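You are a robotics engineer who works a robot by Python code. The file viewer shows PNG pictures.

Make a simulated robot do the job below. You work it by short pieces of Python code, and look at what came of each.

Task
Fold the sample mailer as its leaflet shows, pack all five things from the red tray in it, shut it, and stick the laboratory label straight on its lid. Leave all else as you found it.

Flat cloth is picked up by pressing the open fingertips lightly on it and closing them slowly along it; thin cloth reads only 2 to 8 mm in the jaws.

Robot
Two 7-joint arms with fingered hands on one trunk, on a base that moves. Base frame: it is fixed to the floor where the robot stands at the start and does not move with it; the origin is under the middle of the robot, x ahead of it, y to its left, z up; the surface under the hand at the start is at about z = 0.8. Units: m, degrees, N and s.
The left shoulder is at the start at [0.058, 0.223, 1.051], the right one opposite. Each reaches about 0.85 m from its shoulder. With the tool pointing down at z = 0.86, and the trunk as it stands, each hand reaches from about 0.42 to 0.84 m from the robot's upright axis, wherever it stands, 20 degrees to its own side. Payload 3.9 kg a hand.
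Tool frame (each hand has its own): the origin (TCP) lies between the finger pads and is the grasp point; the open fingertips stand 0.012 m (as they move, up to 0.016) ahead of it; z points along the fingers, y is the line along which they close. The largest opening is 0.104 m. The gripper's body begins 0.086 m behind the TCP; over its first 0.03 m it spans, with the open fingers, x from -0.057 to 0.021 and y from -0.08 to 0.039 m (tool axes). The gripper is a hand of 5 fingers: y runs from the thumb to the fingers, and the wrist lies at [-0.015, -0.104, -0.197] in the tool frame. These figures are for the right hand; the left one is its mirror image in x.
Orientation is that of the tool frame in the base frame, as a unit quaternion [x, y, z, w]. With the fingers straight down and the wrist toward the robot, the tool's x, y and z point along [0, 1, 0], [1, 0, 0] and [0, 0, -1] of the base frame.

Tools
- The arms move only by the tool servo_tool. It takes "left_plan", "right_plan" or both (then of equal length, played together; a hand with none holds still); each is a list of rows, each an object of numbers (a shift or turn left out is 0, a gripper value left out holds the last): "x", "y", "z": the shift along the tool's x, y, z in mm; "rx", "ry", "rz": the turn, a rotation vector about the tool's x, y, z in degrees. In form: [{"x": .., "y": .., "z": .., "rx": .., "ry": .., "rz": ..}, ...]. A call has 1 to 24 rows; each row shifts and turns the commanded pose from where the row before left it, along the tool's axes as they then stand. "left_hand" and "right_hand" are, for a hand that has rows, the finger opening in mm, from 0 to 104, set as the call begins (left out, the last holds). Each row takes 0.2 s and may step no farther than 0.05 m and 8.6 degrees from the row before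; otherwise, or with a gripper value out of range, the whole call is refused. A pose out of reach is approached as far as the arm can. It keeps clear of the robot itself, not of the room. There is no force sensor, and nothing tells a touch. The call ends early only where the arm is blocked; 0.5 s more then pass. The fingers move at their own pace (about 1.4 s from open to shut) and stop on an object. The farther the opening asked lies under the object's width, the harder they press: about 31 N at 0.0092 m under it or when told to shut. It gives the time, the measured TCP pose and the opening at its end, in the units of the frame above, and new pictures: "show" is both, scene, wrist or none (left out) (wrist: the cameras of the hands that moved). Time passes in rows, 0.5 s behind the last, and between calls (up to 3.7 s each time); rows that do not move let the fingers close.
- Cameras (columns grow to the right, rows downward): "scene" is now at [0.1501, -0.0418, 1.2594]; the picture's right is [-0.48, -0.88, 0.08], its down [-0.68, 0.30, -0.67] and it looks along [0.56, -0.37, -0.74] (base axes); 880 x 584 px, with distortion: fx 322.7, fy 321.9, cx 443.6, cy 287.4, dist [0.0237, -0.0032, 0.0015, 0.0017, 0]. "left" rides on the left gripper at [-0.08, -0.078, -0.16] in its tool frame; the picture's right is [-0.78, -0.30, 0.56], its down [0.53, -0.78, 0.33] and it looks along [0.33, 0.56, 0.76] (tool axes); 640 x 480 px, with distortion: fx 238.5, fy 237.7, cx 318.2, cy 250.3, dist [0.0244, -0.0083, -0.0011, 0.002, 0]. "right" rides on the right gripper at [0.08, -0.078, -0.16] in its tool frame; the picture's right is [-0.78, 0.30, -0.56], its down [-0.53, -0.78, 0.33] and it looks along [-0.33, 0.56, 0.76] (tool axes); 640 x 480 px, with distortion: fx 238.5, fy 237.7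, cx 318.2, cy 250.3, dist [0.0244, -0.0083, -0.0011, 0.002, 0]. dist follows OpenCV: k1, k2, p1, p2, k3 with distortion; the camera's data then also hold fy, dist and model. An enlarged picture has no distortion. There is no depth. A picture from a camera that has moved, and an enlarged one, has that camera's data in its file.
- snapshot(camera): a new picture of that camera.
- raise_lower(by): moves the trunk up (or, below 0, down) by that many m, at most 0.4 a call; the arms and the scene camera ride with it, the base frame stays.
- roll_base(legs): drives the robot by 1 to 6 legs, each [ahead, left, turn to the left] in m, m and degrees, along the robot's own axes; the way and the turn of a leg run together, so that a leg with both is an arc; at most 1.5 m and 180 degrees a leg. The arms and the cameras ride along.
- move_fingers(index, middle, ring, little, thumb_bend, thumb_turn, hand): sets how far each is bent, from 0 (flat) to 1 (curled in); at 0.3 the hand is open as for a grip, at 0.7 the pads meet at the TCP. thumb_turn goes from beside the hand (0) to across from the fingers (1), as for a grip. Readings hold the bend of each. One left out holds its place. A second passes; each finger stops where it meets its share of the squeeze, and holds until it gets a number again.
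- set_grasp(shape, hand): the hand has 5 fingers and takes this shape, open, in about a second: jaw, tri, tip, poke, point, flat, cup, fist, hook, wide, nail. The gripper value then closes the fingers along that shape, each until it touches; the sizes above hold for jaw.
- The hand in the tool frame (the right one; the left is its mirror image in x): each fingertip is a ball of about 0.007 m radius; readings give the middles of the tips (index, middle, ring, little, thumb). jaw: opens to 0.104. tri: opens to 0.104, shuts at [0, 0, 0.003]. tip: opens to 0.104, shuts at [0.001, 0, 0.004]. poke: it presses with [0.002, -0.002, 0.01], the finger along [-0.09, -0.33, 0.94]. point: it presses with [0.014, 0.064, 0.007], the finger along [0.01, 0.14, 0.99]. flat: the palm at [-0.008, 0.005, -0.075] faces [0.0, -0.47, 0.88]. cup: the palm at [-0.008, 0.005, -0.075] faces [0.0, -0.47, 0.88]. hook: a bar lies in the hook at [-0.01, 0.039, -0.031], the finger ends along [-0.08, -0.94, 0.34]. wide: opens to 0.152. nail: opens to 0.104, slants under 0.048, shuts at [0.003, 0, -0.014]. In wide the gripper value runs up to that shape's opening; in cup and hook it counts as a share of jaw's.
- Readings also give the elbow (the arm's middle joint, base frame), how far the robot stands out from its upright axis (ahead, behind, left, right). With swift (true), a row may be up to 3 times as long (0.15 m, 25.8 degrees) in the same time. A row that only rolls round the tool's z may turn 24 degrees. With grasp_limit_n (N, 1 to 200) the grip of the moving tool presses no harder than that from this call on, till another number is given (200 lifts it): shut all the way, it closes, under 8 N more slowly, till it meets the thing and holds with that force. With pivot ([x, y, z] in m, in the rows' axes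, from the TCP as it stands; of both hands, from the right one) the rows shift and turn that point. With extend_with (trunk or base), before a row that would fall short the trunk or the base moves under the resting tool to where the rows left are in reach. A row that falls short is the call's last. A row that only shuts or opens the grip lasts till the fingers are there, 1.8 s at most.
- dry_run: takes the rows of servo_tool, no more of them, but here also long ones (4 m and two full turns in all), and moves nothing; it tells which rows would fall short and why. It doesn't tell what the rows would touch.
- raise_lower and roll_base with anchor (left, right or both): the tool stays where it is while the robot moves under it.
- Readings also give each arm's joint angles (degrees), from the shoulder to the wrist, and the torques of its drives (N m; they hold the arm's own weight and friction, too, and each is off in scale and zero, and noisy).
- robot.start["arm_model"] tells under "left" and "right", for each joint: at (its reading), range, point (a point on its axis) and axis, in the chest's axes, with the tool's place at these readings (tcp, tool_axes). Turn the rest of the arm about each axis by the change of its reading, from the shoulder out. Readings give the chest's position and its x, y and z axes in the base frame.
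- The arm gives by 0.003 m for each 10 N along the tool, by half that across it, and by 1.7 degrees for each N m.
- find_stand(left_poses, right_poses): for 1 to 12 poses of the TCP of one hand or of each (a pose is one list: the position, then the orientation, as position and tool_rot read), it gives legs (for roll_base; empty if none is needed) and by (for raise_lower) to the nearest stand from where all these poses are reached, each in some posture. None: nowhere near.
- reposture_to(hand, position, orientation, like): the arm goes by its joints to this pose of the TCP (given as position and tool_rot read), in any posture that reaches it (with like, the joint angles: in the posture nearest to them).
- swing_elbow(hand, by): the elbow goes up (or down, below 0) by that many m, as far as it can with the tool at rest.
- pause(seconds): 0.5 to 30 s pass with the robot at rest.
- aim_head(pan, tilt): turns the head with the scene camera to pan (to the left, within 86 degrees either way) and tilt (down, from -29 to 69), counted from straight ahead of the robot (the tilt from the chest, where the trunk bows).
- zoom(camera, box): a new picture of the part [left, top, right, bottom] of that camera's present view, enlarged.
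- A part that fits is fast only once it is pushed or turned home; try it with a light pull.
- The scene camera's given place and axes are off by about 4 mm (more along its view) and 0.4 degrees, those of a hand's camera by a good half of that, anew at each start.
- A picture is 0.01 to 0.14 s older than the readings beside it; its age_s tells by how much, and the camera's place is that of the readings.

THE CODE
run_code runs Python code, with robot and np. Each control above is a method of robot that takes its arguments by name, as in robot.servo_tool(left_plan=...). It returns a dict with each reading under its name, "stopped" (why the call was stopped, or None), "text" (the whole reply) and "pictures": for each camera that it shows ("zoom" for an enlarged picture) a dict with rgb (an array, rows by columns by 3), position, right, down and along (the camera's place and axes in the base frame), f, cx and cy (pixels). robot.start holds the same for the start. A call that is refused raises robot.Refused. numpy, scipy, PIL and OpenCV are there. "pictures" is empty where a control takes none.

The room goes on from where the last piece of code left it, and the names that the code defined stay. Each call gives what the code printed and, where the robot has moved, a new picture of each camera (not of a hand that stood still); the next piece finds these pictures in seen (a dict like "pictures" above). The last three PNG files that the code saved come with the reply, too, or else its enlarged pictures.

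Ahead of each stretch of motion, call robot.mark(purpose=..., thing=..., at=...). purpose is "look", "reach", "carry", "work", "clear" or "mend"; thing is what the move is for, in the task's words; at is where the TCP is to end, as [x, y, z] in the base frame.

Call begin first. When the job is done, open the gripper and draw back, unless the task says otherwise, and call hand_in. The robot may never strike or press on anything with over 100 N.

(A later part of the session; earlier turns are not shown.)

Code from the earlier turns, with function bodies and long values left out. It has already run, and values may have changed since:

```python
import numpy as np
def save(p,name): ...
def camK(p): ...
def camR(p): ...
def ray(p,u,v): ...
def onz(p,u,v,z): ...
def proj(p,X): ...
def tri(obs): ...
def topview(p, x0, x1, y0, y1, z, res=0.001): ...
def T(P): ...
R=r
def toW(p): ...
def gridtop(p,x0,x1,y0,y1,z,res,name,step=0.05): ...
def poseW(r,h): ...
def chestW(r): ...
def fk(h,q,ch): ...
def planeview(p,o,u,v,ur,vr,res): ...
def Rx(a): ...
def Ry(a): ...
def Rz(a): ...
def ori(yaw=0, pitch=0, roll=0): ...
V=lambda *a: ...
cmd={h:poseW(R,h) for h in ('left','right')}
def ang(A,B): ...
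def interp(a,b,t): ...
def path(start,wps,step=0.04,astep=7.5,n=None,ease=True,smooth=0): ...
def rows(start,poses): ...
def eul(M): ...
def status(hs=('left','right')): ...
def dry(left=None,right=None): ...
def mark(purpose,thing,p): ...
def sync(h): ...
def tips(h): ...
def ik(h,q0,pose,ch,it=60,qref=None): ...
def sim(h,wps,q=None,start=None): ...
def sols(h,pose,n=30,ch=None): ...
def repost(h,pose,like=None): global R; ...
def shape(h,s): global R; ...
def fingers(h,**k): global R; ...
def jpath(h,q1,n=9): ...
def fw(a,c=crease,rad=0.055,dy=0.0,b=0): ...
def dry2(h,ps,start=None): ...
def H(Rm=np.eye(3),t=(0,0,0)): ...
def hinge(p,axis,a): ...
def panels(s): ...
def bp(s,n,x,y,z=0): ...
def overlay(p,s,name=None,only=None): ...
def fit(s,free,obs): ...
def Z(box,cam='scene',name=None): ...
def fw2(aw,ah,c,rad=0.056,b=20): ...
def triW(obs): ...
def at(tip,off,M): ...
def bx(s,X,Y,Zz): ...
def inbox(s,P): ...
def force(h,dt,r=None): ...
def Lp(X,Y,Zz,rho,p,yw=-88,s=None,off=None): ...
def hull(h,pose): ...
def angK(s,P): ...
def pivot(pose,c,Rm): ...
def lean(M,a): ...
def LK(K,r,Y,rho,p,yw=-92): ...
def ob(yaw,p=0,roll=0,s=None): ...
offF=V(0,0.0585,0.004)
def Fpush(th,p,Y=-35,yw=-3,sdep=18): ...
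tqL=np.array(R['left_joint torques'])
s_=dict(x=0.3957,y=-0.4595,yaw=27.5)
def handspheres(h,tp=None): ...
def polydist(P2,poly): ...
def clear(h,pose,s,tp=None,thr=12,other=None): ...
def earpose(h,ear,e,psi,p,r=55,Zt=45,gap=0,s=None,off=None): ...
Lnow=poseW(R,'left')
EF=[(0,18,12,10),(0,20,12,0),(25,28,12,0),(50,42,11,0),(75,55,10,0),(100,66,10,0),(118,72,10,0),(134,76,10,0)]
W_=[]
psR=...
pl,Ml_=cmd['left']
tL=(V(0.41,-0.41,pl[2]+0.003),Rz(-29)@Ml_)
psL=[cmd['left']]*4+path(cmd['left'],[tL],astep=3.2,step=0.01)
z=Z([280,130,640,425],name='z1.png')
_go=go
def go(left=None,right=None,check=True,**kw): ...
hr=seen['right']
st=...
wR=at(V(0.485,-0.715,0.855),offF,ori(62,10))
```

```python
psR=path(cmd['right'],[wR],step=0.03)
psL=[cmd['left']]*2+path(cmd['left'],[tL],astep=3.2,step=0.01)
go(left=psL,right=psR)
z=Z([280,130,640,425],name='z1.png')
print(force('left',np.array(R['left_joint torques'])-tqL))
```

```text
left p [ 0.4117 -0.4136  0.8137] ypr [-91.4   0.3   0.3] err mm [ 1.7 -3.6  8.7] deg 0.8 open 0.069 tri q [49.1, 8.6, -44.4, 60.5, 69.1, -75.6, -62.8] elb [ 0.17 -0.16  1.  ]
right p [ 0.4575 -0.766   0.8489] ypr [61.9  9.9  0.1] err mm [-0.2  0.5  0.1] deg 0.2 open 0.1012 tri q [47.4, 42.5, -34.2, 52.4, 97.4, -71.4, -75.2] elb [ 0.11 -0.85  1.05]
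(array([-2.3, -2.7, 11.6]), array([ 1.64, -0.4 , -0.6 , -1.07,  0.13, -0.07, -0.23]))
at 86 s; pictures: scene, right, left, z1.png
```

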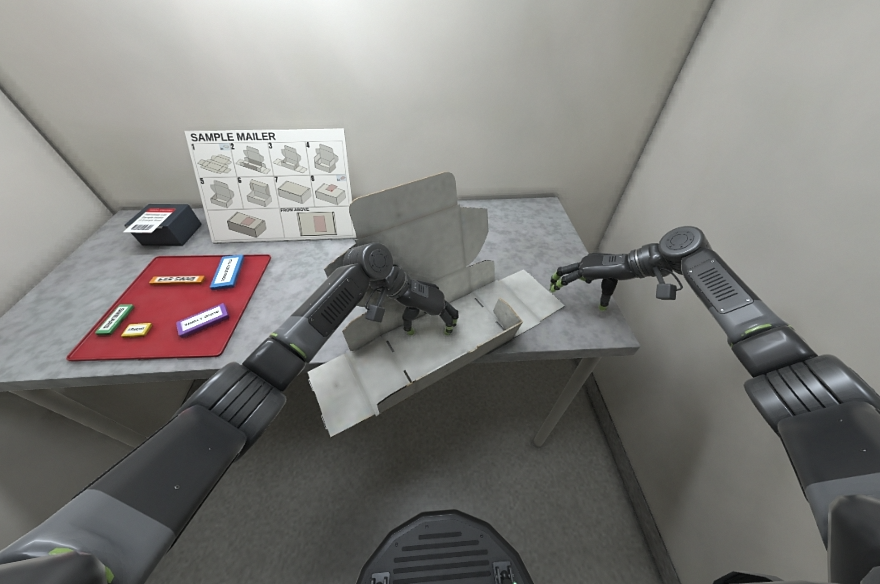

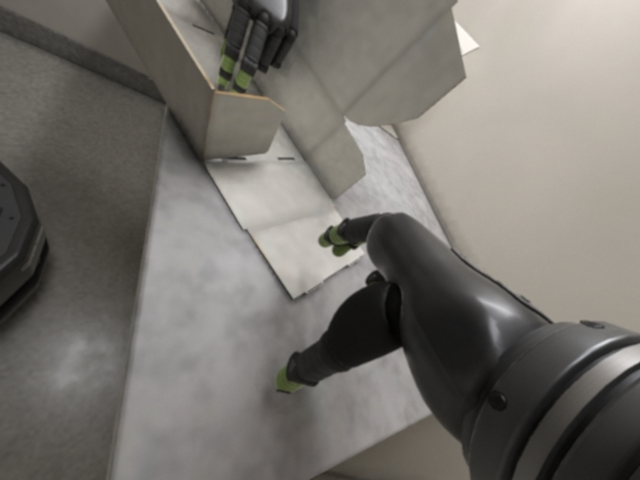

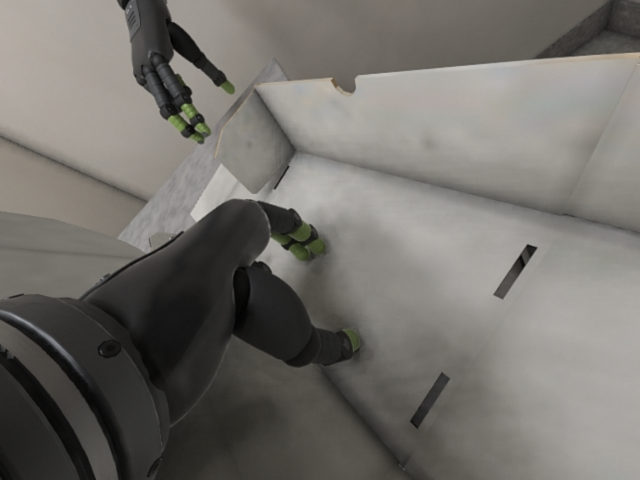

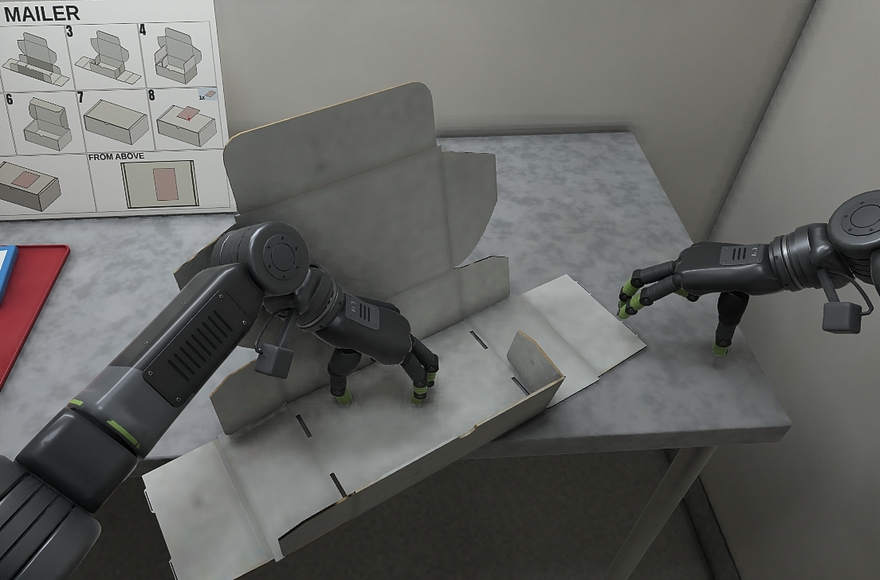

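```python
hr=seen['right']
st=fit(st,['K','L'],[(z,'eKr',145,-201.5,509,257),(z,'K',162.5,-125,455,269),(z,'fr',292.7,-188.7,496,155),(z,'L',322.5,-117.5,441,147),(hr,'eKr',145,-201.5,361,152),(hr,'eKr',88,-200,366,178)][:4])
Lnow=poseW(R,'left')
print(clear('left',Lnow,st))
EK=[(0,22,4,14,88),(0,22,4,12,60),(0,24,4,6,56),(25,26,4,3,55),(50,28,5,1,55),(75,30,6,0,55),(100,36,8,0,55),(118,42,9,0,55),(134,48,10,0,55)]
W_=[]
for e,psi,p,g,r_ in EK:
    w,t=earpose('right','eKr',e,psi,p,gap=g,Zt=46,r=r_);W_.append(w);print(e,inbox(st,w[0]+w[1]@offF),clear('right',w,t,other=Lnow))
print(dry2('right',W_));sim('right',W_)
```

```text
{'x': 0.3957, 'y': -0.4595, 'z': 0.805, 'yaw': 27.8, 'pit': 0, 'F': 82.5, 'K': 72.5, 'L': 5.8, 'Ol': 0, 'Or': 0, 'rol': 0, 'eKl': 8.2, 'fl': 5.1, 'eFr': 87.5} res [-2.2  2.2  1.4 -0.3 -0.9 -0.5  0.5  1. ]
base:idx -3, L:wrist -19, T:wrist -4, fl:wrist -19, table:idx -1
0 [[ 120.4 -213.    35.3]] eKr:idx 1
0 [[ 118.5 -185.    35.9]] eKr:idx -7
0 [[ 113.  -181.    37.6]] eKr:idx -7
25 [[  89.6 -182.4   45. ]] eKr:idx -7
50 [[  67.  -173.9   52.1]] eKr:idx -7
75 [[  49.8 -155.3   57.6]] eKr:idx -0
100 [[  42.3 -129.5   59.9]] eKr:idx 0
118 [[  45.  -109.1   59.1]] eKr:idx 0
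134 [[ 53.2 -92.6  56.5]] eKr:mid -1
every row is in reach
[ 0.564 -0.637  0.841] [49.8  4.   0. ] q [ 64  19 -44  30  82 -58 -59] err 0 0 elb [ 0.2  -0.74  1.08] wr [ 0.5  -0.74  1.03]
[ 0.549 -0.613  0.842] [49.8  4.   0. ] q [ 59  22 -46  42  79 -57 -49] err 0 0 elb [ 0.19 -0.75  1.06] wr [ 0.48 -0.71  1.03]
[ 0.544 -0.613  0.844] [51.8  4.   0. ] q [ 59  23 -46  43  80 -58 -51] err 0 0 elb [ 0.18 -0.75  1.06] wr [ 0.48 -0.72  1.03]
[ 0.525 -0.626  0.851] [53.8  4.   0. ] q [ 57  27 -46  51  81 -60 -50] err 0 0 elb [ 0.17 -0.78  1.06] wr [ 0.47 -0.73  1.04]
[ 0.503 -0.631  0.857] [55.8  5.   0. ] q [ 53  32 -45  59  82 -61 -49] err 0 0 elb [ 0.15 -0.8   1.05] wr [ 0.45 -0.74  1.04]
[ 0.481 -0.623  0.861] [57.8  6.  -0. ] q [ 50  35 -44  67  82 -61 -47] err 0 0 elb [ 0.13 -0.82  1.04] wr [ 0.43 -0.74  1.05]
[ 0.468 -0.607  0.862] [63.8  8.   0. ] q [ 49  34 -44  68  86 -63 -52] err 0 0 elb [ 0.13 -0.81  1.04] wr [ 0.42 -0.73  1.04]
[ 0.466 -0.59   0.86 ] [69.8  9.   0. ] q [ 51  32 -44  65  89 -66 -59] err 0 0 elb [ 0.14 -0.8   1.04] wr [ 0.43 -0.72  1.04]
[ 0.472 -0.573  0.856] [75.8 10.   0. ] q [ 53  27 -44  58  91 -69 -67] err 0 0 elb [ 0.16 -0.78  1.04] wr [ 0.45 -0.71  1.03]
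at 86 s; pictures: scene
```

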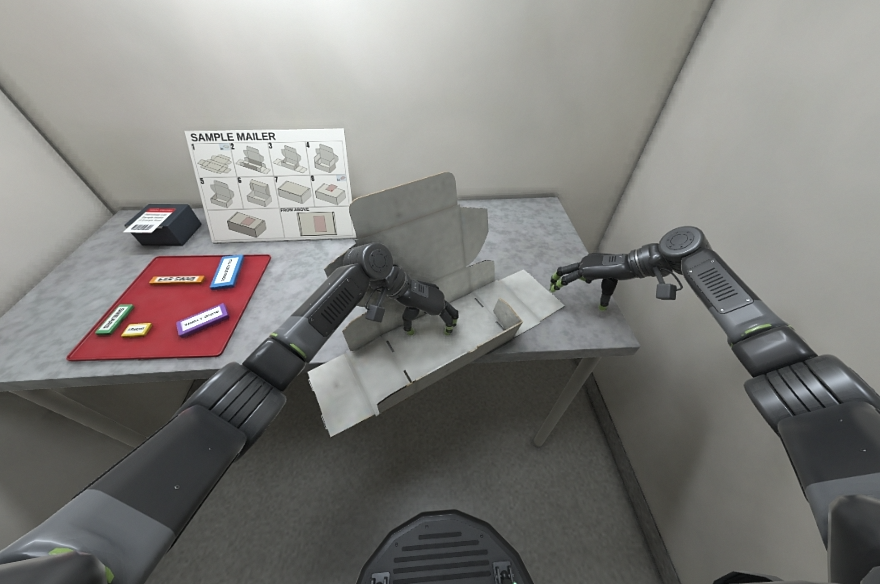

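```python
st['K']=75.5;st['L']=4.5
EK=[(0,24,-3,22,95),(0,22,-4,22,62),(0,24,-4,8,56),(25,26,-2,5,55),(50,28,2,3,55),(75,30,6,0,55),(100,36,8,0,55),(118,42,9,0,55),(135,48,10,0,55)]
W_=[]
tL2=(V(0.402,-0.422,cmd['left'][0][2]-0.001),Rz(19)@cmd['left'][1])
print(clear('left',(tL2[0]+V(0,0,0.009),tL2[1]),st))
for e,psi,p,g,r_ in EK:
    w,t=earpose('right','eKr',e,psi,p,gap=g,Zt=44,r=r_);W_.append(w);print(e,clear('right',w,t,other=tL2))
psR=path(cmd['right'],W_,step=0.022,astep=6,smooth=1)
psL=path(cmd['left'],[tL2],astep=4,step=0.01)
mark('work','right back ear of the sample mailer',W_[-1][0])
go(left=psL,right=psR)
z=Z([330,230,620,421],name='z1.png')
```

```text
base:idx -3, table:idx -2
0 
0 eKr:idx 3, fr:palm 3
0 eKr:idx -7, fr:idx 12
25 eKr:idx -8
50 eKr:idx -5
75 eKr:idx -0
100 eKr:idx -0
118 eKr:idx 0
135 eKr:mid -1
left p [ 0.4055 -0.4225  0.8144] ypr [-73.    0.6   0.2] err mm [ 3.5 -0.5 10.4] deg 0.6 open 0.0696 tri q [42.9, 11.0, -44.0, 73.5, 57.4, -68.6, -38.5] elb [ 0.14 -0.15  0.98]
right p [ 0.4676 -0.5699  0.8511] ypr [75.7  9.9  0.1] err mm [-1.1  4.1 -1.5] deg 0.2 open 0.1013 tri q [52.1, 28.0, -44.1, 59.0, 91.2, -68.8, -66.8] elb [ 0.16 -0.78  1.04]
at 90 s; pictures: scene, right, left, z1.png
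```

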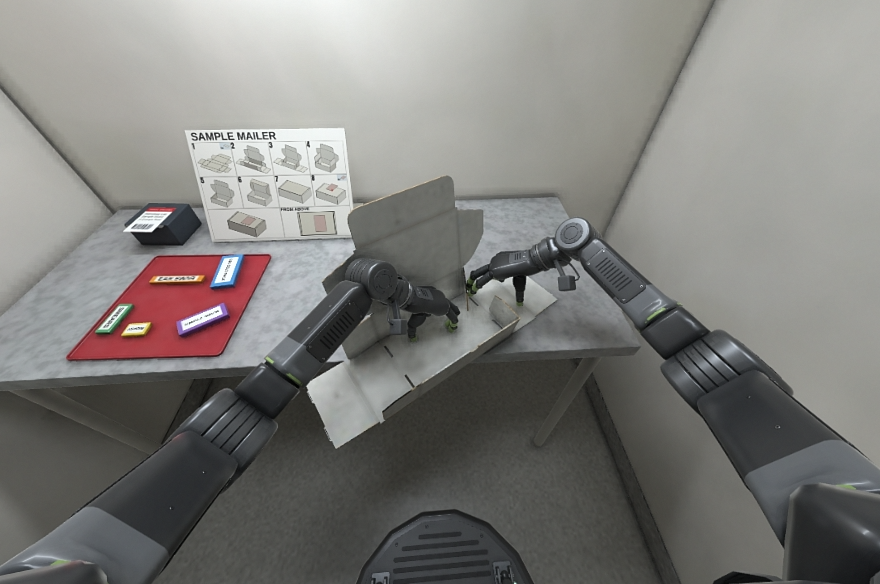

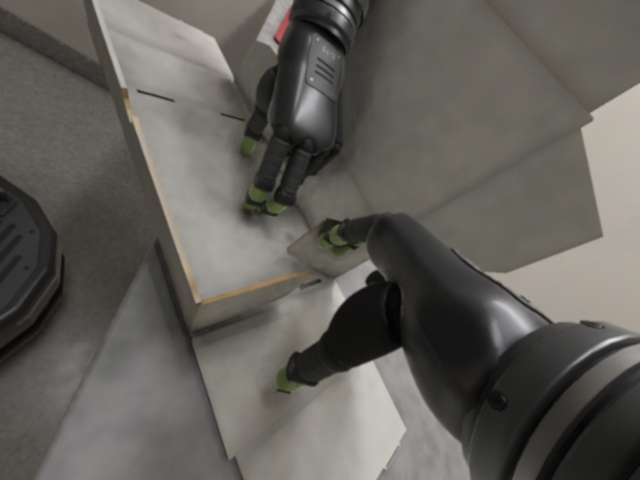

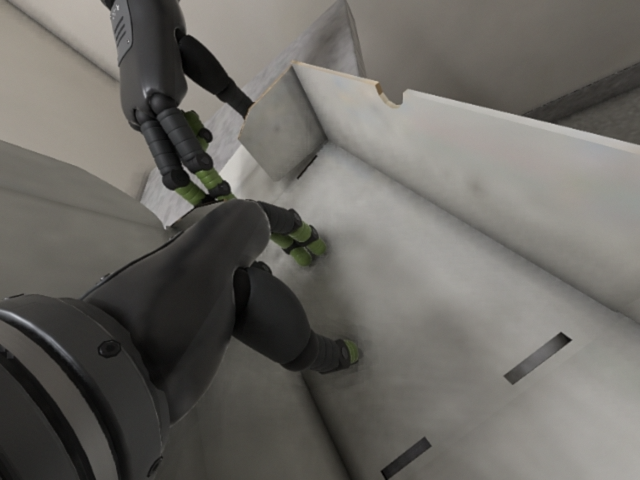

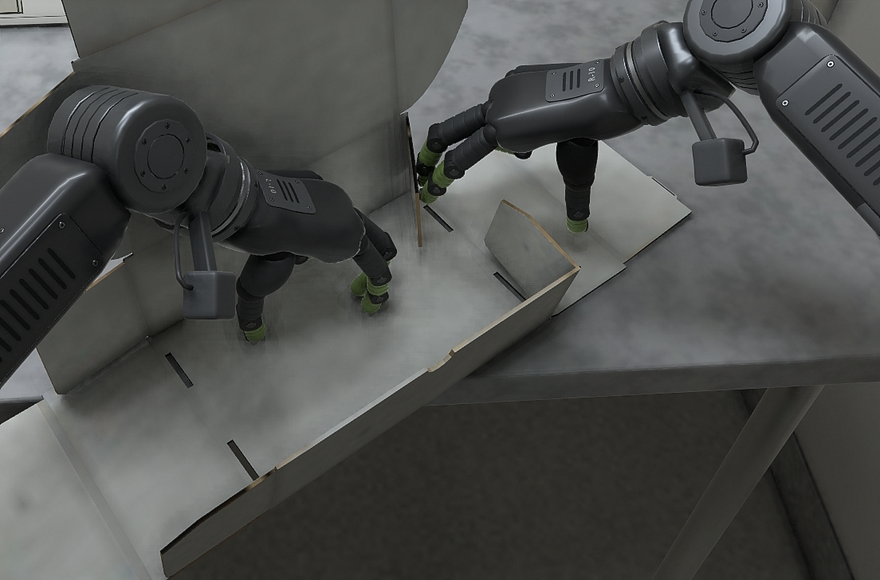

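```python
hr=seen['right'];hl=seen['left']
o=[(z,'base',43.3,121.8,179,370.5),(z,'base',-60,121.8,230,441)][:1]+[(z,'base',43.3,-121.8,439,219),(z,'Ir',75.7,-294.7,605,142),(z,'Ir',-75.7,-294.7,691,212),(z,'F',-162.5,-125,581,268),(z,'eFr',-145,-201.5,502,200),(z,'eFr',-88,-200,485,240),(z,'eFl',-145,201.5,161,552),(z,'eKr',88,-200,420,246),(z,'K',162.5,-125,404,115),(z,'eKl',88,200,58,394),
(hr,'base',43.3,121.8,232,116.5),(hr,'base',-43.3,121.8,156,96),(hr,'eKr',88,-200,287,250),(hr,'F',-162.5,-125,197,303),(hr,'Ir',75.7,-294.7,406,430),(hr,'L',322.5,-117.5,593,120),(hl,'base',-43.3,121.8,537,358),(hl,'F',-162.5,-125,294,62),(hl,'eFr',-88,-200,274,181)]
st=fit(dict(st,eKr=125,yaw=32),['x','y','yaw','F','K','L','eFr','eKr','eKl'],o)
print(inbox(st,tips('left')),inbox(st,tips('right')))
```

```text
{'x': 0.393, 'y': -0.453, 'z': 0.805, 'yaw': 31.4, 'pit': 0, 'F': 82.6, 'K': 77.3, 'L': 2.1, 'Ol': 0, 'Or': 0, 'rol': 0, 'eKl': 9.1, 'fl': 5.1, 'eFr': 87.6, 'eKr': 123.8} res [ -0.6   1.9   2.2   4.8 -37.9 -24.4   5.3   9.7  -2.7   3.2   2.5   6.3
   5.9   9.6  -6.8  -0.7   0.9   0.2   2.3  -1.    1.8  -1.8  -0.5  -0.3
  -3.1  -2.7   1.5  -1.5  -4.2  -2.3  -2.3   7.4   2.5   2.4  -9.7  -5.2
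  -3.4  -0.5   4.   -3.1]
[[  9.  -18.1   4.2]
 [ 25.8 -20.4   5.9]
 [ 52.8  21.   65.9]
 [ 63.1  19.   71.2]
 [ 37.   65.6   4.8]] [[  36.9  -92.4   51. ]
 [  51.6 -103.5   52.2]
 [   8.3 -167.9   99. ]
 [  14.3 -177.3  104.8]
 [ -38.4 -178.2   33. ]]
at 90 s; pictures: none, as the robot has not moved
```

```python
s_=dict(x=st['x'],y=st['y'],yaw=st['yaw'])
stn=dict(st,eKr=84)
tpR0=np.array([[0.008,0.0088,0.0039],[-0.0092,0.0088,0.0035],[-0.0243,-0.0069,-0.0556],[-0.0372,-0.008,-0.0621],[0.0006,-0.01,0.0035]])
tpL1=np.array([[-0.009,0.0585,0.003],[0.009,0.0585,0.004],[0.0247,-0.0069,-0.056],[0.0356,-0.0082,-0.0621],[0,-0.0583,0.0021]])
holdR=(bx(s_,8,-40,11),ob(50,4))
print('hold',clear('right',holdR,stn,tpR0),np.round(holdR[0],3))
EKl=[(9,-62,0,22,95),(9,-62,0,20,62),(9,-62,0,6,56),(30,-62,2,4,55),(55,-64,4,2,55),(80,-66,6,0,55),(100,-68,8,0,55),(118,-70,9,0,55),(135,-72,10,0,55)]
WK=[]
for e,psi,p,g,r_ in EKl:
    w,t=earpose('left','eKl',e,psi,p,gap=g,Zt=44,r=r_,s=stn);WK.append(w);print(e,inbox(st,w[0]+w[1]@offF),clear('left',w,t,tpL1,other=holdR+(tpR0,)))
stn2=dict(stn,eKl=85)
EFl=[(0,-85,14,16,95),(0,-85,14,14,62),(0,-85,14,3,57),(25,-85,14,2,55),(50,-85,13,0,55),(75,-85,12,0,55),(100,-87,11,0,55),(118,-90,10,0,55),(135,-92,10,0,55)]
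WF=[]
for e,psi,p,g,r_ in EFl:
    w,t=earpose('left','eFl',e,psi,p,gap=g,Zt=48,r=r_,s=stn2);WF.append(w);print(e,inbox(st,w[0]+w[1]@offF),clear('left',w,t,tpL1,other=holdR+(tpR0,)))
exitL=[(bx(s_,18,40,45),ob(-100,0)),(bx(s_,10,180,55),ob(-85,0)),(bx(s_,30,270,48),ob(-70,0))]
for w in exitL: print(clear('left',w,stn,tpL1))
print(dry2('left',exitL+WK+WF));sim('left',exitL+[WK[0],WK[-1],WF[0],WF[2],WF[-1]])
```

```text
hold base:th -0, table:th 1 [ 0.421 -0.483  0.817]
9 [[114.6 224.8  36.9]] 
9 [[117.7 191.9  36.2]] eKl:idx 9
9 [[105.1 183.8  39. ]] eKl:idx -5
30 [[ 82.9 183.   44. ]] eKl:idx -2
55 [[ 58.2 171.1  49.6]] eKl:idx 2
80 [[ 41.5 147.4  53.3]] eKl:idx 0
100 [[ 37.7 125.2  54.2]] eKl:idx 0
118 [[ 40.6 107.3  53.5]] eKl:mid 0
135 [[46.  94.6 52.3]] eKl:mid 0
0 [[-121.3  220.    42.4]] 
0 [[-119.3  187.    42.6]] eFl:mid 12
0 [[-108.4  182.    44. ]] eFl:mid 1
25 [[-81.6 182.3  47.5]] eFl:mid 2
50 [[-55.3 170.4  50.9]] eFl:mid 0
75 [[-38.4 148.5  53.1]] eFl:mid 0
100 [[-33.2 125.3  53.8]] eFl:idx 0
118 [[-34.8 109.9  53.6]] eFl:idx 0
135 [[-40.2  96.1  52.9]] eFl:idx 0



every row is in reach
[ 0.388 -0.409  0.851] [-68.6  -0.    0. ] q [ 42  15 -43  85  55 -73 -28] err 0 0 elb [ 0.13 -0.12  0.98] wr [ 0.36 -0.31  1.05]
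[ 0.308 -0.294  0.861] [-53.6  -0.    0. ] q [ 25  35 -34 114  51 -73 -10] err 0 0 elb [ 0.04 -0.01  0.97] wr [ 0.26 -0.2   1.06]
[ 0.278 -0.207  0.854] [-38.6  -0.    0. ] q [ 10  48 -23 122  49 -67   0] err 0 0 elb [-0.03  0.05  0.99] wr [ 0.21 -0.13  1.05]
[ 0.323 -0.172  0.847] [-30.6  -0.    0. ] q [ 13  46 -21 114  48 -66   1] err 0 0 elb [-0.02  0.04  0.99] wr [ 0.24 -0.11  1.04]
[ 0.339 -0.31   0.852] [-40.6  10.    0. ] q [ 19  32 -32 114  38 -62   0] err 0 0 elb [ 0.01 -0.03  0.95] wr [ 0.24 -0.21  1.03]
[ 0.141 -0.282  0.838] [-53.6  14.    0. ] q [-19  56 -24 139  39 -38  -5] err 0 0 elb [-0.14  0.07  1.03] wr [ 0.06 -0.15  1.  ]
[ 0.171 -0.308  0.84 ] [-53.6  14.    0. ] q [ -9  48 -29 136  39 -46  -5] err 0 0 elb [-0.11  0.04  0.99] wr [ 0.1  -0.18  1.01]
[ 0.28  -0.341  0.853] [-60.6  10.    0. ] q [ 20  37 -38 117  54 -59 -15] err 0 0 elb [ 0.02 -0.    0.96] wr [ 0.23 -0.21  1.03]
at 90 s; pictures: scene
```

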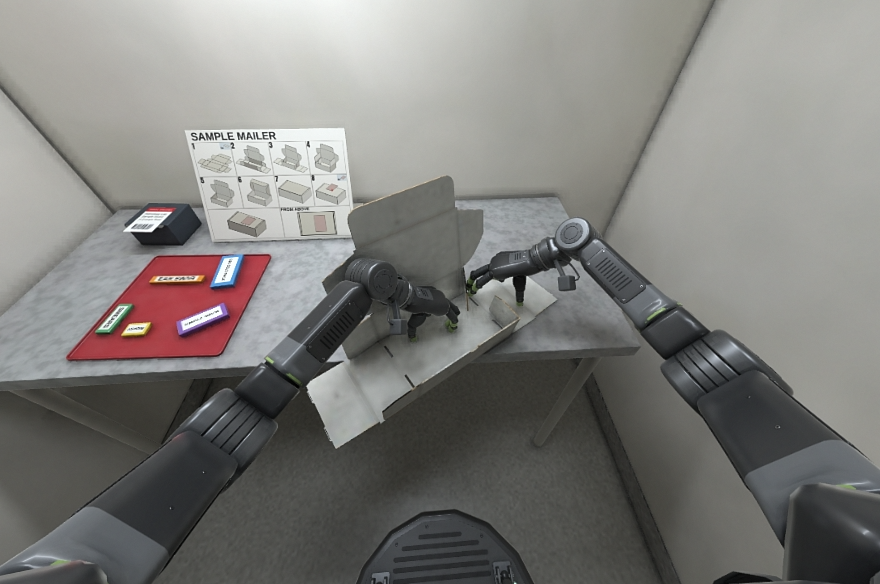

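```python
p0,Mh=cmd['right'];Rb=Rz(st['yaw'])
a1=(p0+Rb@V(0.005,0.004,0),Mh)
a2=(p0+Rb@V(-0.008,-0.03,0.02),Mh);a3=(p0+Rb@V(-0.012,-0.035,0.065),ob(48,4))
print(clear('right',a2,stn),'|',clear('right',a3,stn))
go(right=[a1,a1]+path(a1,[a2,a3],step=0.025,smooth=1),quiet=True)
mark('reach','floor panel of the sample mailer',holdR[0])
psL=path(cmd['left'],[(cmd['left'][0]+V(0,0,0.03),cmd['left'][1])]+exitL+[WK[0]],step=0.03,smooth=2)
WRr=[(bx(s_,5,-110,112),ob(50,4)),(bx(s_,8,-48,98),ob(50,4)),(bx(s_,8,-40,40),ob(50,4)),(bx(s_,8,-40,20),ob(50,4))]
psR=path(cmd['right'],WRr,n=len(psL)-3,smooth=2);psR=[cmd['right']]*3+psR
for a,b in zip(psL,psR): 
    c=clear('right',b,stn,tpR0,other=a+(tpL1,))
    if c: print(c)
go(left=psL,right=psR,rh=5,quiet=True)
tq0=np.array(R['right_joint torques'])
go(right=path(cmd['right'],[(bx(s_,8,-40,3),ob(50,4))],n=2),left=[cmd['left']],lh=104)
print(force('right',np.array(R['right_joint torques'])-tq0))
z=Z([280,200,620,425],name='z1.png')
```

```text
eKr:idx -3 | 
base:th 9, table:th 10
left p [ 0.3249 -0.1732  0.8457] ypr [-30.7   0.3  -0.4] err mm [ 1.6 -1.6 -1.2] deg 0.5 open 0.0993 tri q [13.3, 45.4, -20.3, 113.3, 48.2, -66.3, 0.5] elb [-0.02  0.04  0.99]
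right p [ 0.4215 -0.4812  0.8159] ypr [81.   3.8  0.1] err mm [0.8 1.8 6.9] deg 0.5 open 0.0082 tri q [50.2, 22.7, -53.5, 67.4, 82.2, -64.3, -56.0] elb [ 0.16 -0.75  1.02]
(array([-3.2, -4.4, 14.4]), array([-0.08,  0.09,  0.01,  0.04,  0.02, -0.01, -0.06]))
at 97 s; pictures: scene, right, left, z1.png
```

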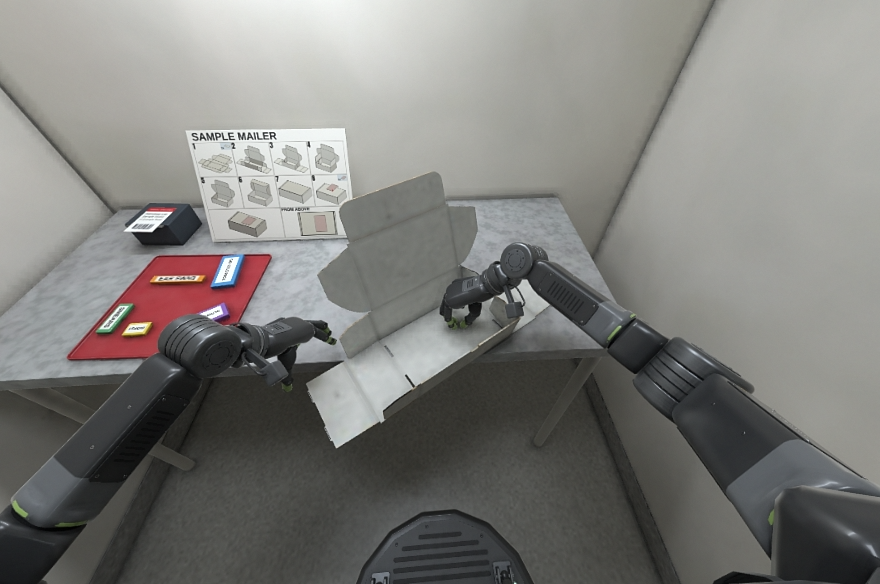

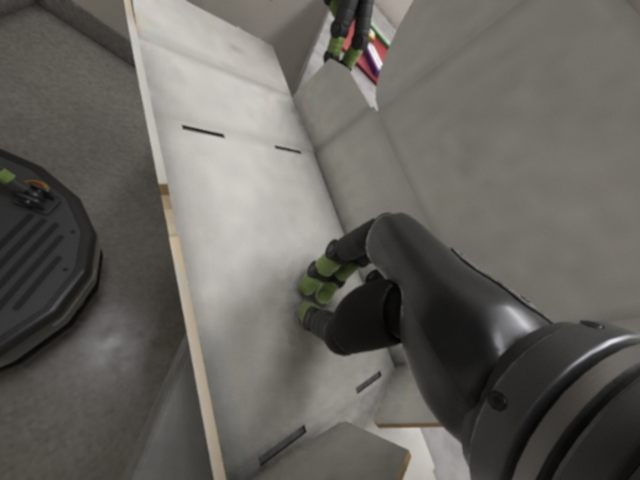

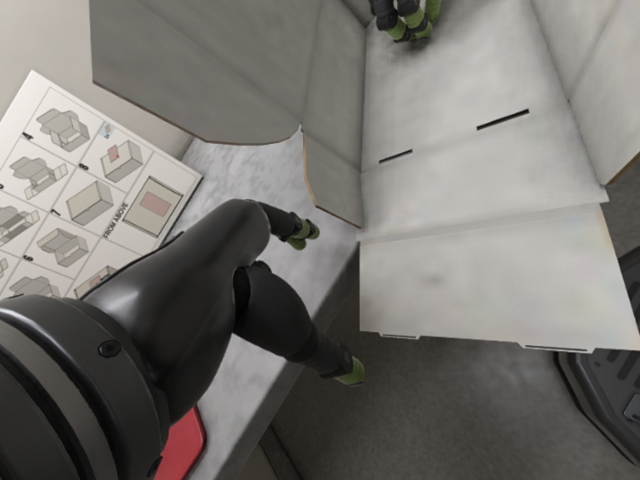

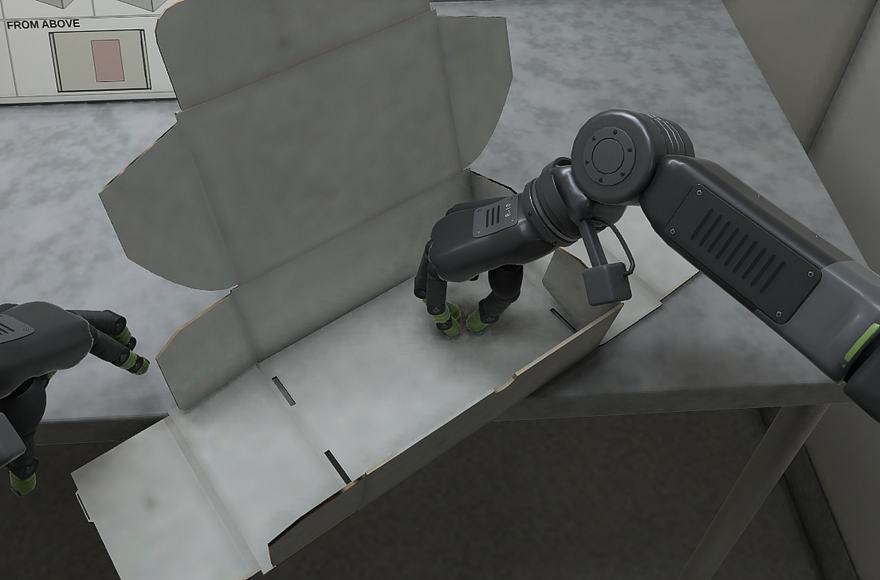

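```python
hr=seen['right'];hl=seen['left']
o=[(z,'base',43.3,121.8,284,391),(z,'base',-43.3,121.8,337.5,466),(z,'Il',75.7,294.7,71,473),(z,'F',-162.5,-125,622,304),(z,'eFr',-145,-201.5,558,248),(z,'eFr',-88,-200,542,280),(z,'eFl',-145,201.5,268,543),(z,'K',162.5,-125,470,171),(z,'eKl',88,200,181,409),(z,'eKl',145,201.5,156,358),(z,'fl',292.7,188.7,99,194),(z,'fr',292.7,-188.7,506,17),(z,'L',322.5,117.5,175,113),(z,'K',162.5,125,230,289),(z,'eKr',157.5,-177,514,190),
(hr,'base',43.3,121.8,288,149),(hr,'base',-43.3,121.8,203.5,131),(hr,'base',-43.3,-121.8,282,445),(hr,'base',43.3,-121.8,369,382),(hr,'eKr',88,-200,376,424),(hr,'eFr',-88,-200,345,423),(hr,'eFr',-145,-201.5,410,452),(hl,'base',-43.3,121.8,503,119.5),(hl,'base',43.3,121.8,395.5,156),(hl,'Il',75.7,294.7,360,331),(hl,'eKl',145,201.5,316,207)]
st=fit(dict(st,eKr=80),['x','y','yaw','F','K','L','eFr','eKr','eKl','fl'],o)
overlay(z,st,'z1.png');overlay(hl,st,'z2.png')
```

```text
{'x': 0.3956, 'y': -0.4518, 'z': 0.805, 'yaw': 32.3, 'pit': 0, 'F': 80.6, 'K': 74.8, 'L': -1.9, 'Ol': 0, 'Or': 0, 'rol': 0, 'eKl': 6.6, 'fl': 5.9, 'eFr': 90.9, 'eKr': 83.0} res [-1.7  1.4 -1.4  2.6 -0.7  2.2 -0.5  0.9 -3.4  2.9 -0.2  6.2 -0.8  2.6
 -0.3 -0.3 -1.1 -1.  -0.7  1.3  0.2 -0.2 -1.  -0.9  0.1  2.1  1.2  3.9
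 -3.5  2.   0.4 -0.6 -0.6 -1.6  3.2  3.7  2.6  1.5  1.5  1.  -1.7  1.8
  2.7  1.2 -5.4  0.1 -2.5  0.1 -1.1 -3.7 -1.5 -3.8]
at 97 s; pictures: z1.png, z2.png
```

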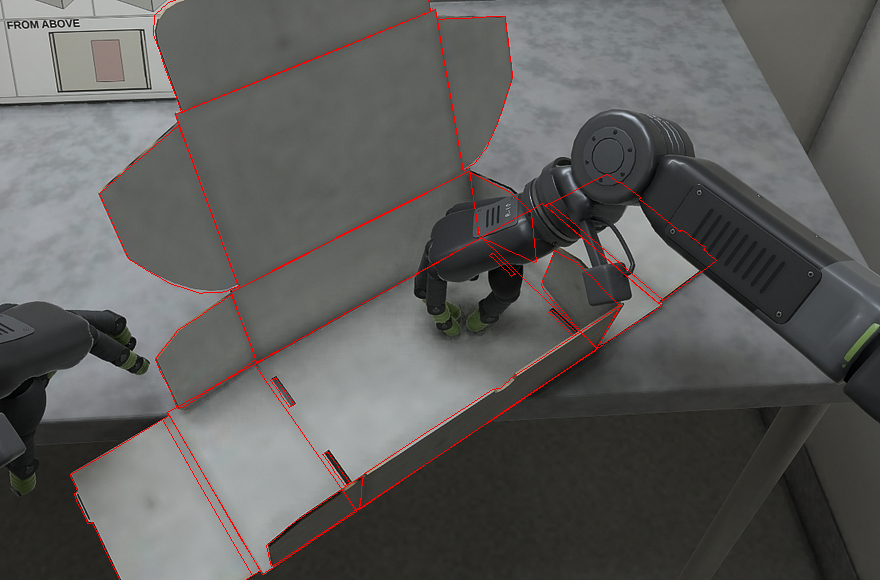

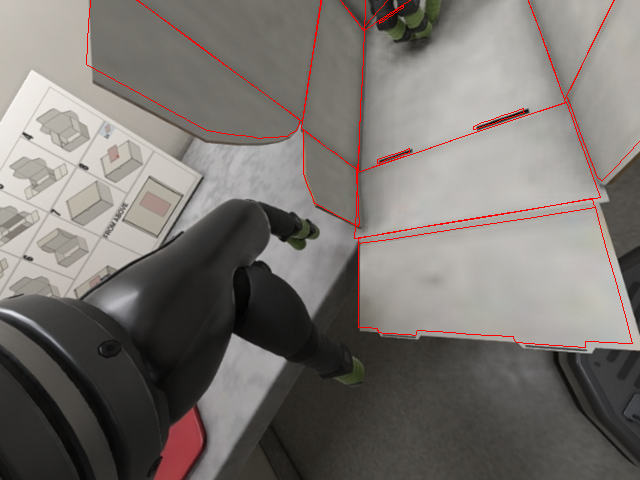

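```python
s_=dict(x=st['x'],y=st['y'],yaw=st['yaw'])
Rnow=poseW(R,'right')
EKl=[(7,-62,0,20,62),(7,-62,0,6,56),(30,-62,2,4,55),(55,-64,4,2,55),(80,-66,6,0,55),(100,-68,8,0,55),(120,-70,9,0,55),(138,-72,10,0,55)]
WK=[earpose('left','eKl',e,psi,p,gap=g,Zt=44,r=r_)[0] for e,psi,p,g,r_ in EKl]
ps=path(cmd['left'],WK,step=0.02,astep=6,smooth=1)
mark('work','left back ear of the sample mailer',WK[-1][0])
go(left=ps+[ps[-1]])
z=Z([280,200,620,425],name='z1.png');zk=z
st2=dict(st,eKl=86)
EFl=[(0,-85,14,16,98),(0,-85,14,14,62),(0,-85,14,3,57),(25,-85,14,2,55),(50,-85,13,0,55),(75,-85,12,0,55),(100,-87,11,0,55),(118,-90,10,0,55),(134,-92,10,0,55)]
WF=[earpose('left','eFl',e,psi,p,gap=g,Zt=48,r=r_,s=st2)[0] for e,psi,p,g,r_ in EFl]
via=[at(bx(s_,25,150,54),offF,ob(-74,11)),at(bx(s_,-50,222,48),offF,ob(-82,13))]
ps=path(cmd['left'],via+[WF[0]],step=0.03,smooth=1)
for w in ps[2:]: print(inbox(st,w[0]+w[1]@offF),clear('left',w,st2))
```

```text
left p [ 0.3432 -0.3119  0.8548] ypr [-39.4  10.5   0.3] err mm [-0.2 -2.   1.5] deg 0.6 open 0.1035 tri q [19.3, 31.1, -31.8, 113.6, 36.6, -62.1, 1.5] elb [ 0.02 -0.03  0.94]
[[ 14.7 157.4  53. ]] 
[[ -5.6 179.2  51.6]] 
[[-27.4 200.2  49.8]] 
[[-51.3 216.3  47.8]] 
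[[-79.2 222.2  45.2]] eFl:idx 12
[[-105.1  222.7   42.7]] 
[[-122.7  223.    41. ]]
at 99 s; pictures: scene, left, z1.png
```

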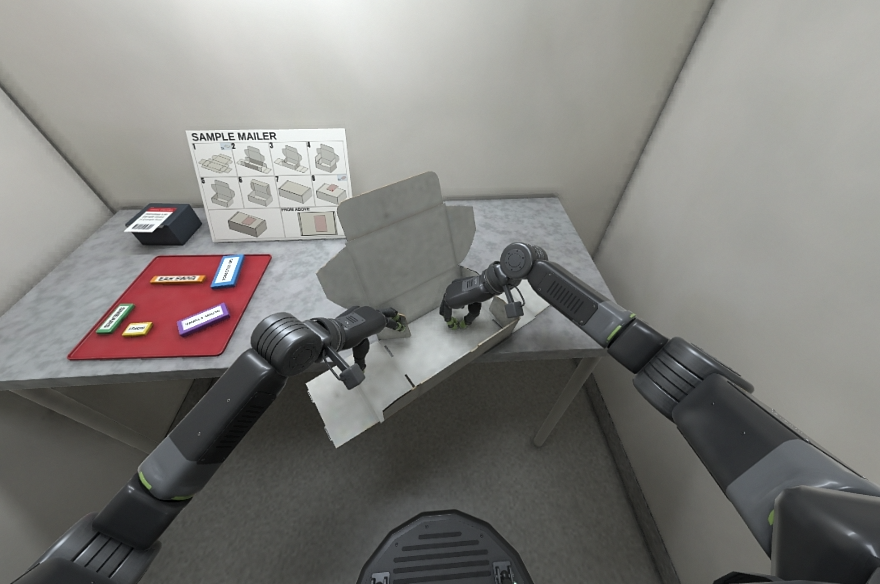

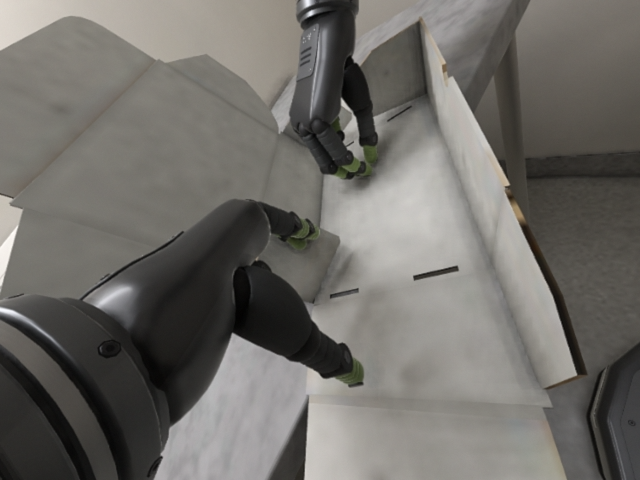

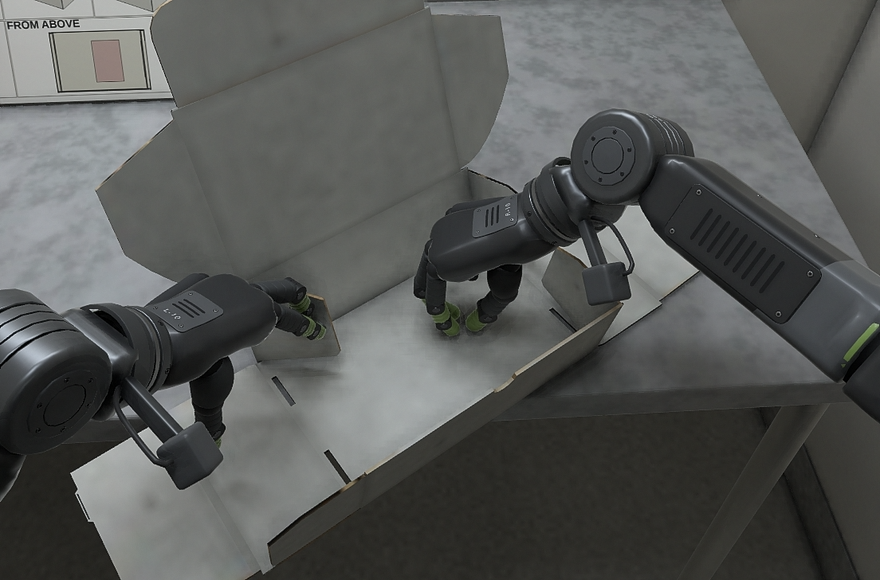

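```python
hl=seen['left']
fit(dict(st,eKl=130),['K','eKl'],[(z,'eKl',88,200,340,352),(z,'eKl',145,201.5,326,299),(hl,'eKl',88,200,340,239),(z,'K',162.5,-125,468,170)])
mark('work','left front ear of the sample mailer',WF[-1][0])
ps=path(cmd['left'],via+[WF[0]],step=0.035,smooth=1)
ps=ps+path(ps[-1],WF[1:],step=0.02,astep=6,smooth=1)
print(len(ps))
go(left=ps+[ps[-1]])
z=Z([280,200,620,425],name='z1.png')
```

```text
{'x': 0.3956, 'y': -0.4518, 'z': 0.805, 'yaw': 32.3, 'pit': 0, 'F': 80.6, 'K': 74.5, 'L': -1.9, 'Ol': 0, 'Or': 0, 'rol': 0, 'eKl': 141.6, 'fl': 5.9, 'eFr': 90.9, 'eKr': 83.0} res [-1.7 -0.3 -0.8  1.9 -3.  -2.3  1.1  0.4]
19
left p [ 0.2787 -0.3431  0.8555] ypr [-59.6  10.4   0.4] err mm [-0.4 -1.2  1.3] deg 0.6 open 0.1011 tri q [18.6, 35.4, -36.0, 118.4, 51.3, -61.2, -14.1] elb [ 0.01 -0.01  0.96]
at 104 s; pictures: scene, right, left, z1.png
```

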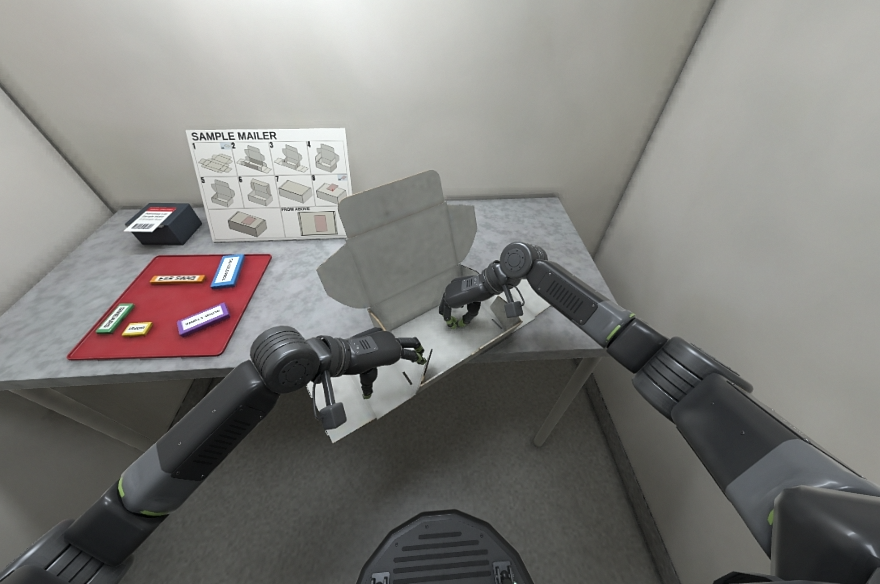

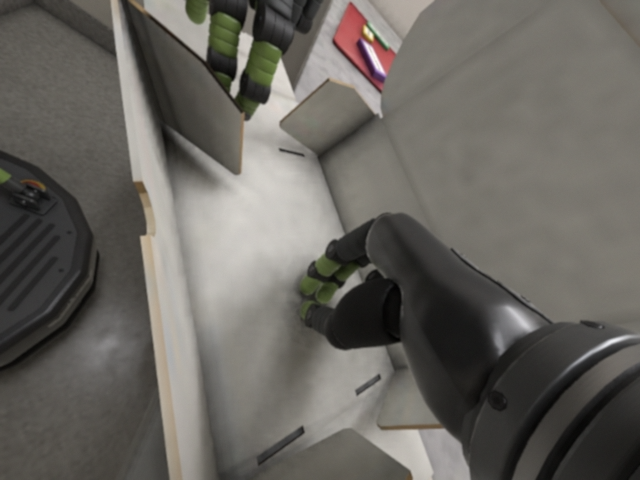

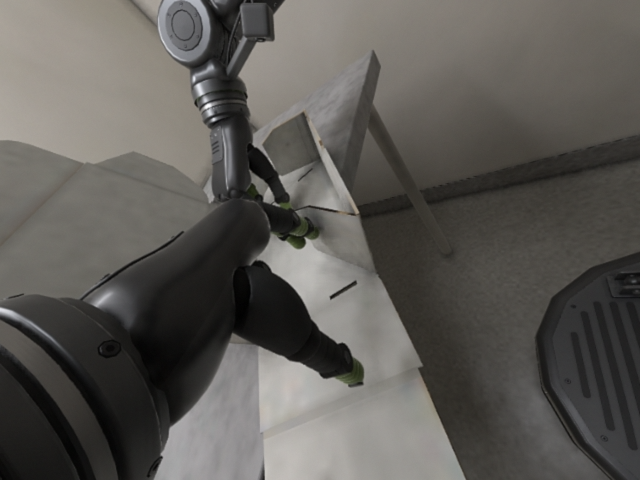

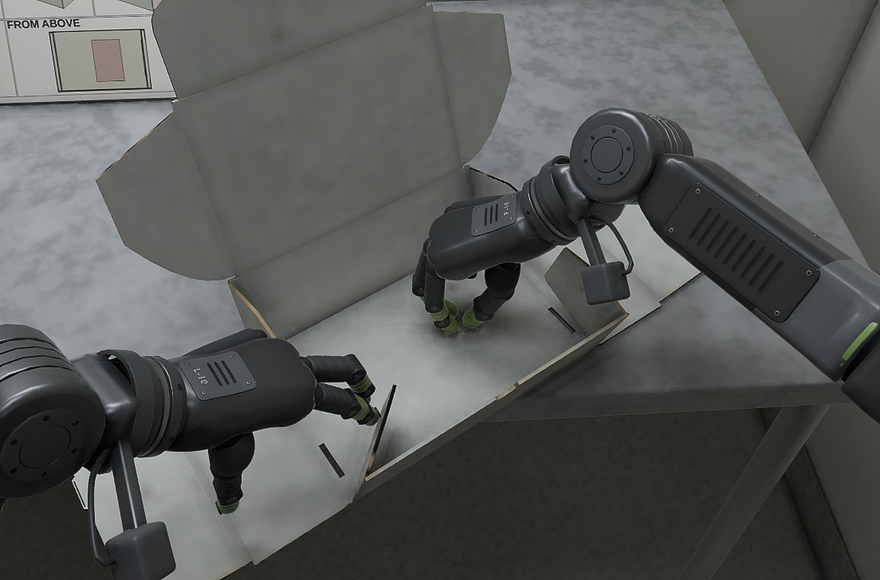

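```python
hr=seen['right'];hl=seen['left']
o=[(z,'base',-43.3,121.8,331.5,460),(z,'base',-43.3,-121.8,562,319),(z,'F',-162.5,-125,627,313),(z,'eFr',-145,-201.5,565,248),(z,'eFr',-88,-200,545,276),(z,'F',-162.5,125,364,481),(z,'K',162.5,-125,469,167),(z,'fl',292.7,188.7,96,181),(z,'fr',292.7,-188.7,503,14),(z,'L',322.5,117.5,172,101),(z,'K',162.5,125,228,280),(z,'F',-82.5,125,353,501),
(hr,'base',43.3,121.8,292,152),(hr,'base',-43.3,-121.8,281,445),(hr,'base',43.3,-121.8,368,384),(hr,'eKr',88,-200,378,427),(hr,'eFr',-88,-200,349,430),(hr,'eKl',88,200,280,125),(hr,'eKl',145,201.5,329,78),(hr,'eFl',-88,200,240,174),(hr,'eFl',-145,201.5,243,113),(hl,'base',-43.3,121.8,343.5,290),(hl,'F',-162.5,125,360,215),(hl,'Ol',-82.7,209.2,422,367)]
st=fit(dict(st,eKl=88,eFl=125),['x','y','z','pit','rol','yaw','F','K','L','eFr','eKr','eKl','eFl','Ol'],o)
print(force('right',np.array(R['right_joint torques'])-tq0));status()
print(inbox(st,tips('right')),inbox(st,tips('left')))
```

```text
{'x': 0.402, 'y': -0.4484, 'z': 0.8026, 'yaw': 30.9, 'pit': -0.6, 'F': 72.6, 'K': 72.3, 'L': -2.2, 'Ol': -11.2, 'Or': 0, 'rol': 0.1, 'eKl': 90.9, 'fl': 5.9, 'eFr': 89.4, 'eKr': 82.5, 'eFl': 139.4} res [-1.9  1.2 -2.5  3.3 -1.1  4.  -1.2  3.3 -0.4  3.9 -0.4  0.4 -0.4  0.3
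  0.9 -2.  -0.7 -0.6  0.4  2.6  0.5  2.8 -1.4  0.9  1.2  0.9  3.8  0.6
  2.9  0.9  2.3 -0.9  0.7  2.5  0.4 -0.1 -1.3  0.5 -1.5 -0.8 -0.4 -1.3
 -2.7 -0.4 -4.5  0.1 -0.8 -5.6]
(array([ 1.4, -0.7, 12.8]), array([ 0.35, -0.46,  0.04, -0.3 ,  0.  , -0.02, -0.  ]))
left p [ 0.2787 -0.3431  0.8555] ypr [-59.6  10.4   0.4] err mm [-0.4 -1.2  1.3] deg 0.6 open 0.1011 tri q [18.6, 35.4, -36.0, 118.4, 51.3, -61.2, -14.1] elb [ 0.01 -0.01  0.96]
right p [ 0.4245 -0.4785  0.8153] ypr [81.1  3.9 -0.2] err mm [3.8 4.5 6.3] deg 0.4 open 0.0047 tri q [50.3, 22.5, -53.4, 67.3, 82.2, -64.0, -56.3] elb [ 0.16 -0.75  1.02]
[[  3.2 -25.1   6.6]
 [ 17.8 -35.2   5.8]
 [ 16.1 -61.1  63. ]
 [ 23.  -69.6  70.8]
 [ -1.8 -43.7   5. ]] [[-59.5  95.   57.5]
 [-43.1  93.8  56. ]
 [-26.8 170.9 102.6]
 [-16.9 172.1 109.7]
 [-51.5 211.1  37.2]]
at 104 s; pictures: none, as the robot has not moved
```

```python
s_=dict(x=st['x'],y=st['y'],yaw=st['yaw'])
W_=[at(bx(s_,-35,150,58),offF,ob(-91,12)),at(bx(s_,-22,250,55),offF,ob(-90,22)),at(bx(s_,-10,325,30),offF,ob(-90,40))]
ps=path(cmd['left'],W_,step=0.03,smooth=2)
for w in ps[2:]: print(inbox(st,w[0]+w[1]@offF),clear('left',w,dict(st,eFl=85,Ol=0)))
mark('reach','left side wall of the sample mailer',W_[-1][0])
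go(left=ps)
shape('left','jaw')
z=Z([250,200,620,460],name='z1.png')
hr=robot.snapshot(camera='right')['pictures']['right'];save(hr,'z2.png')
```

```text
[[-33.4 168.9  57. ]] 
[[-28.8 198.1  56.4]] 
[[-24.8 227.3  54.6]] 
[[-20.7 255.9  50.4]] 
[[-16.6 283.1  43.7]] 
[[-12.9 306.3  36.3]] 
[[-10. 325.  30.]] 
left p [ 0.2034 -0.1344  0.8041] ypr [-58.8  40.3   0.3] err mm [ 1.2 -0.4  2.6] deg 0.5 open 0.1014 tri q [-25.7, 43.0, 7.3, 97.2, 128.7, -57.4, -101.9] elb [-0.18  0.03  0.99]
left [0.31, 0.3, 0.37, 0.43, 0.3, 0.97] [[-6.0, 58.0, 3.0], [12.0, 59.0, 4.0], [27.0, 51.0, 2.0], [44.0, 45.0, -14.0], [-0.0, -59.0, 2.0]]
at 108 s; pictures: scene, left, z1.png, z2.png
```

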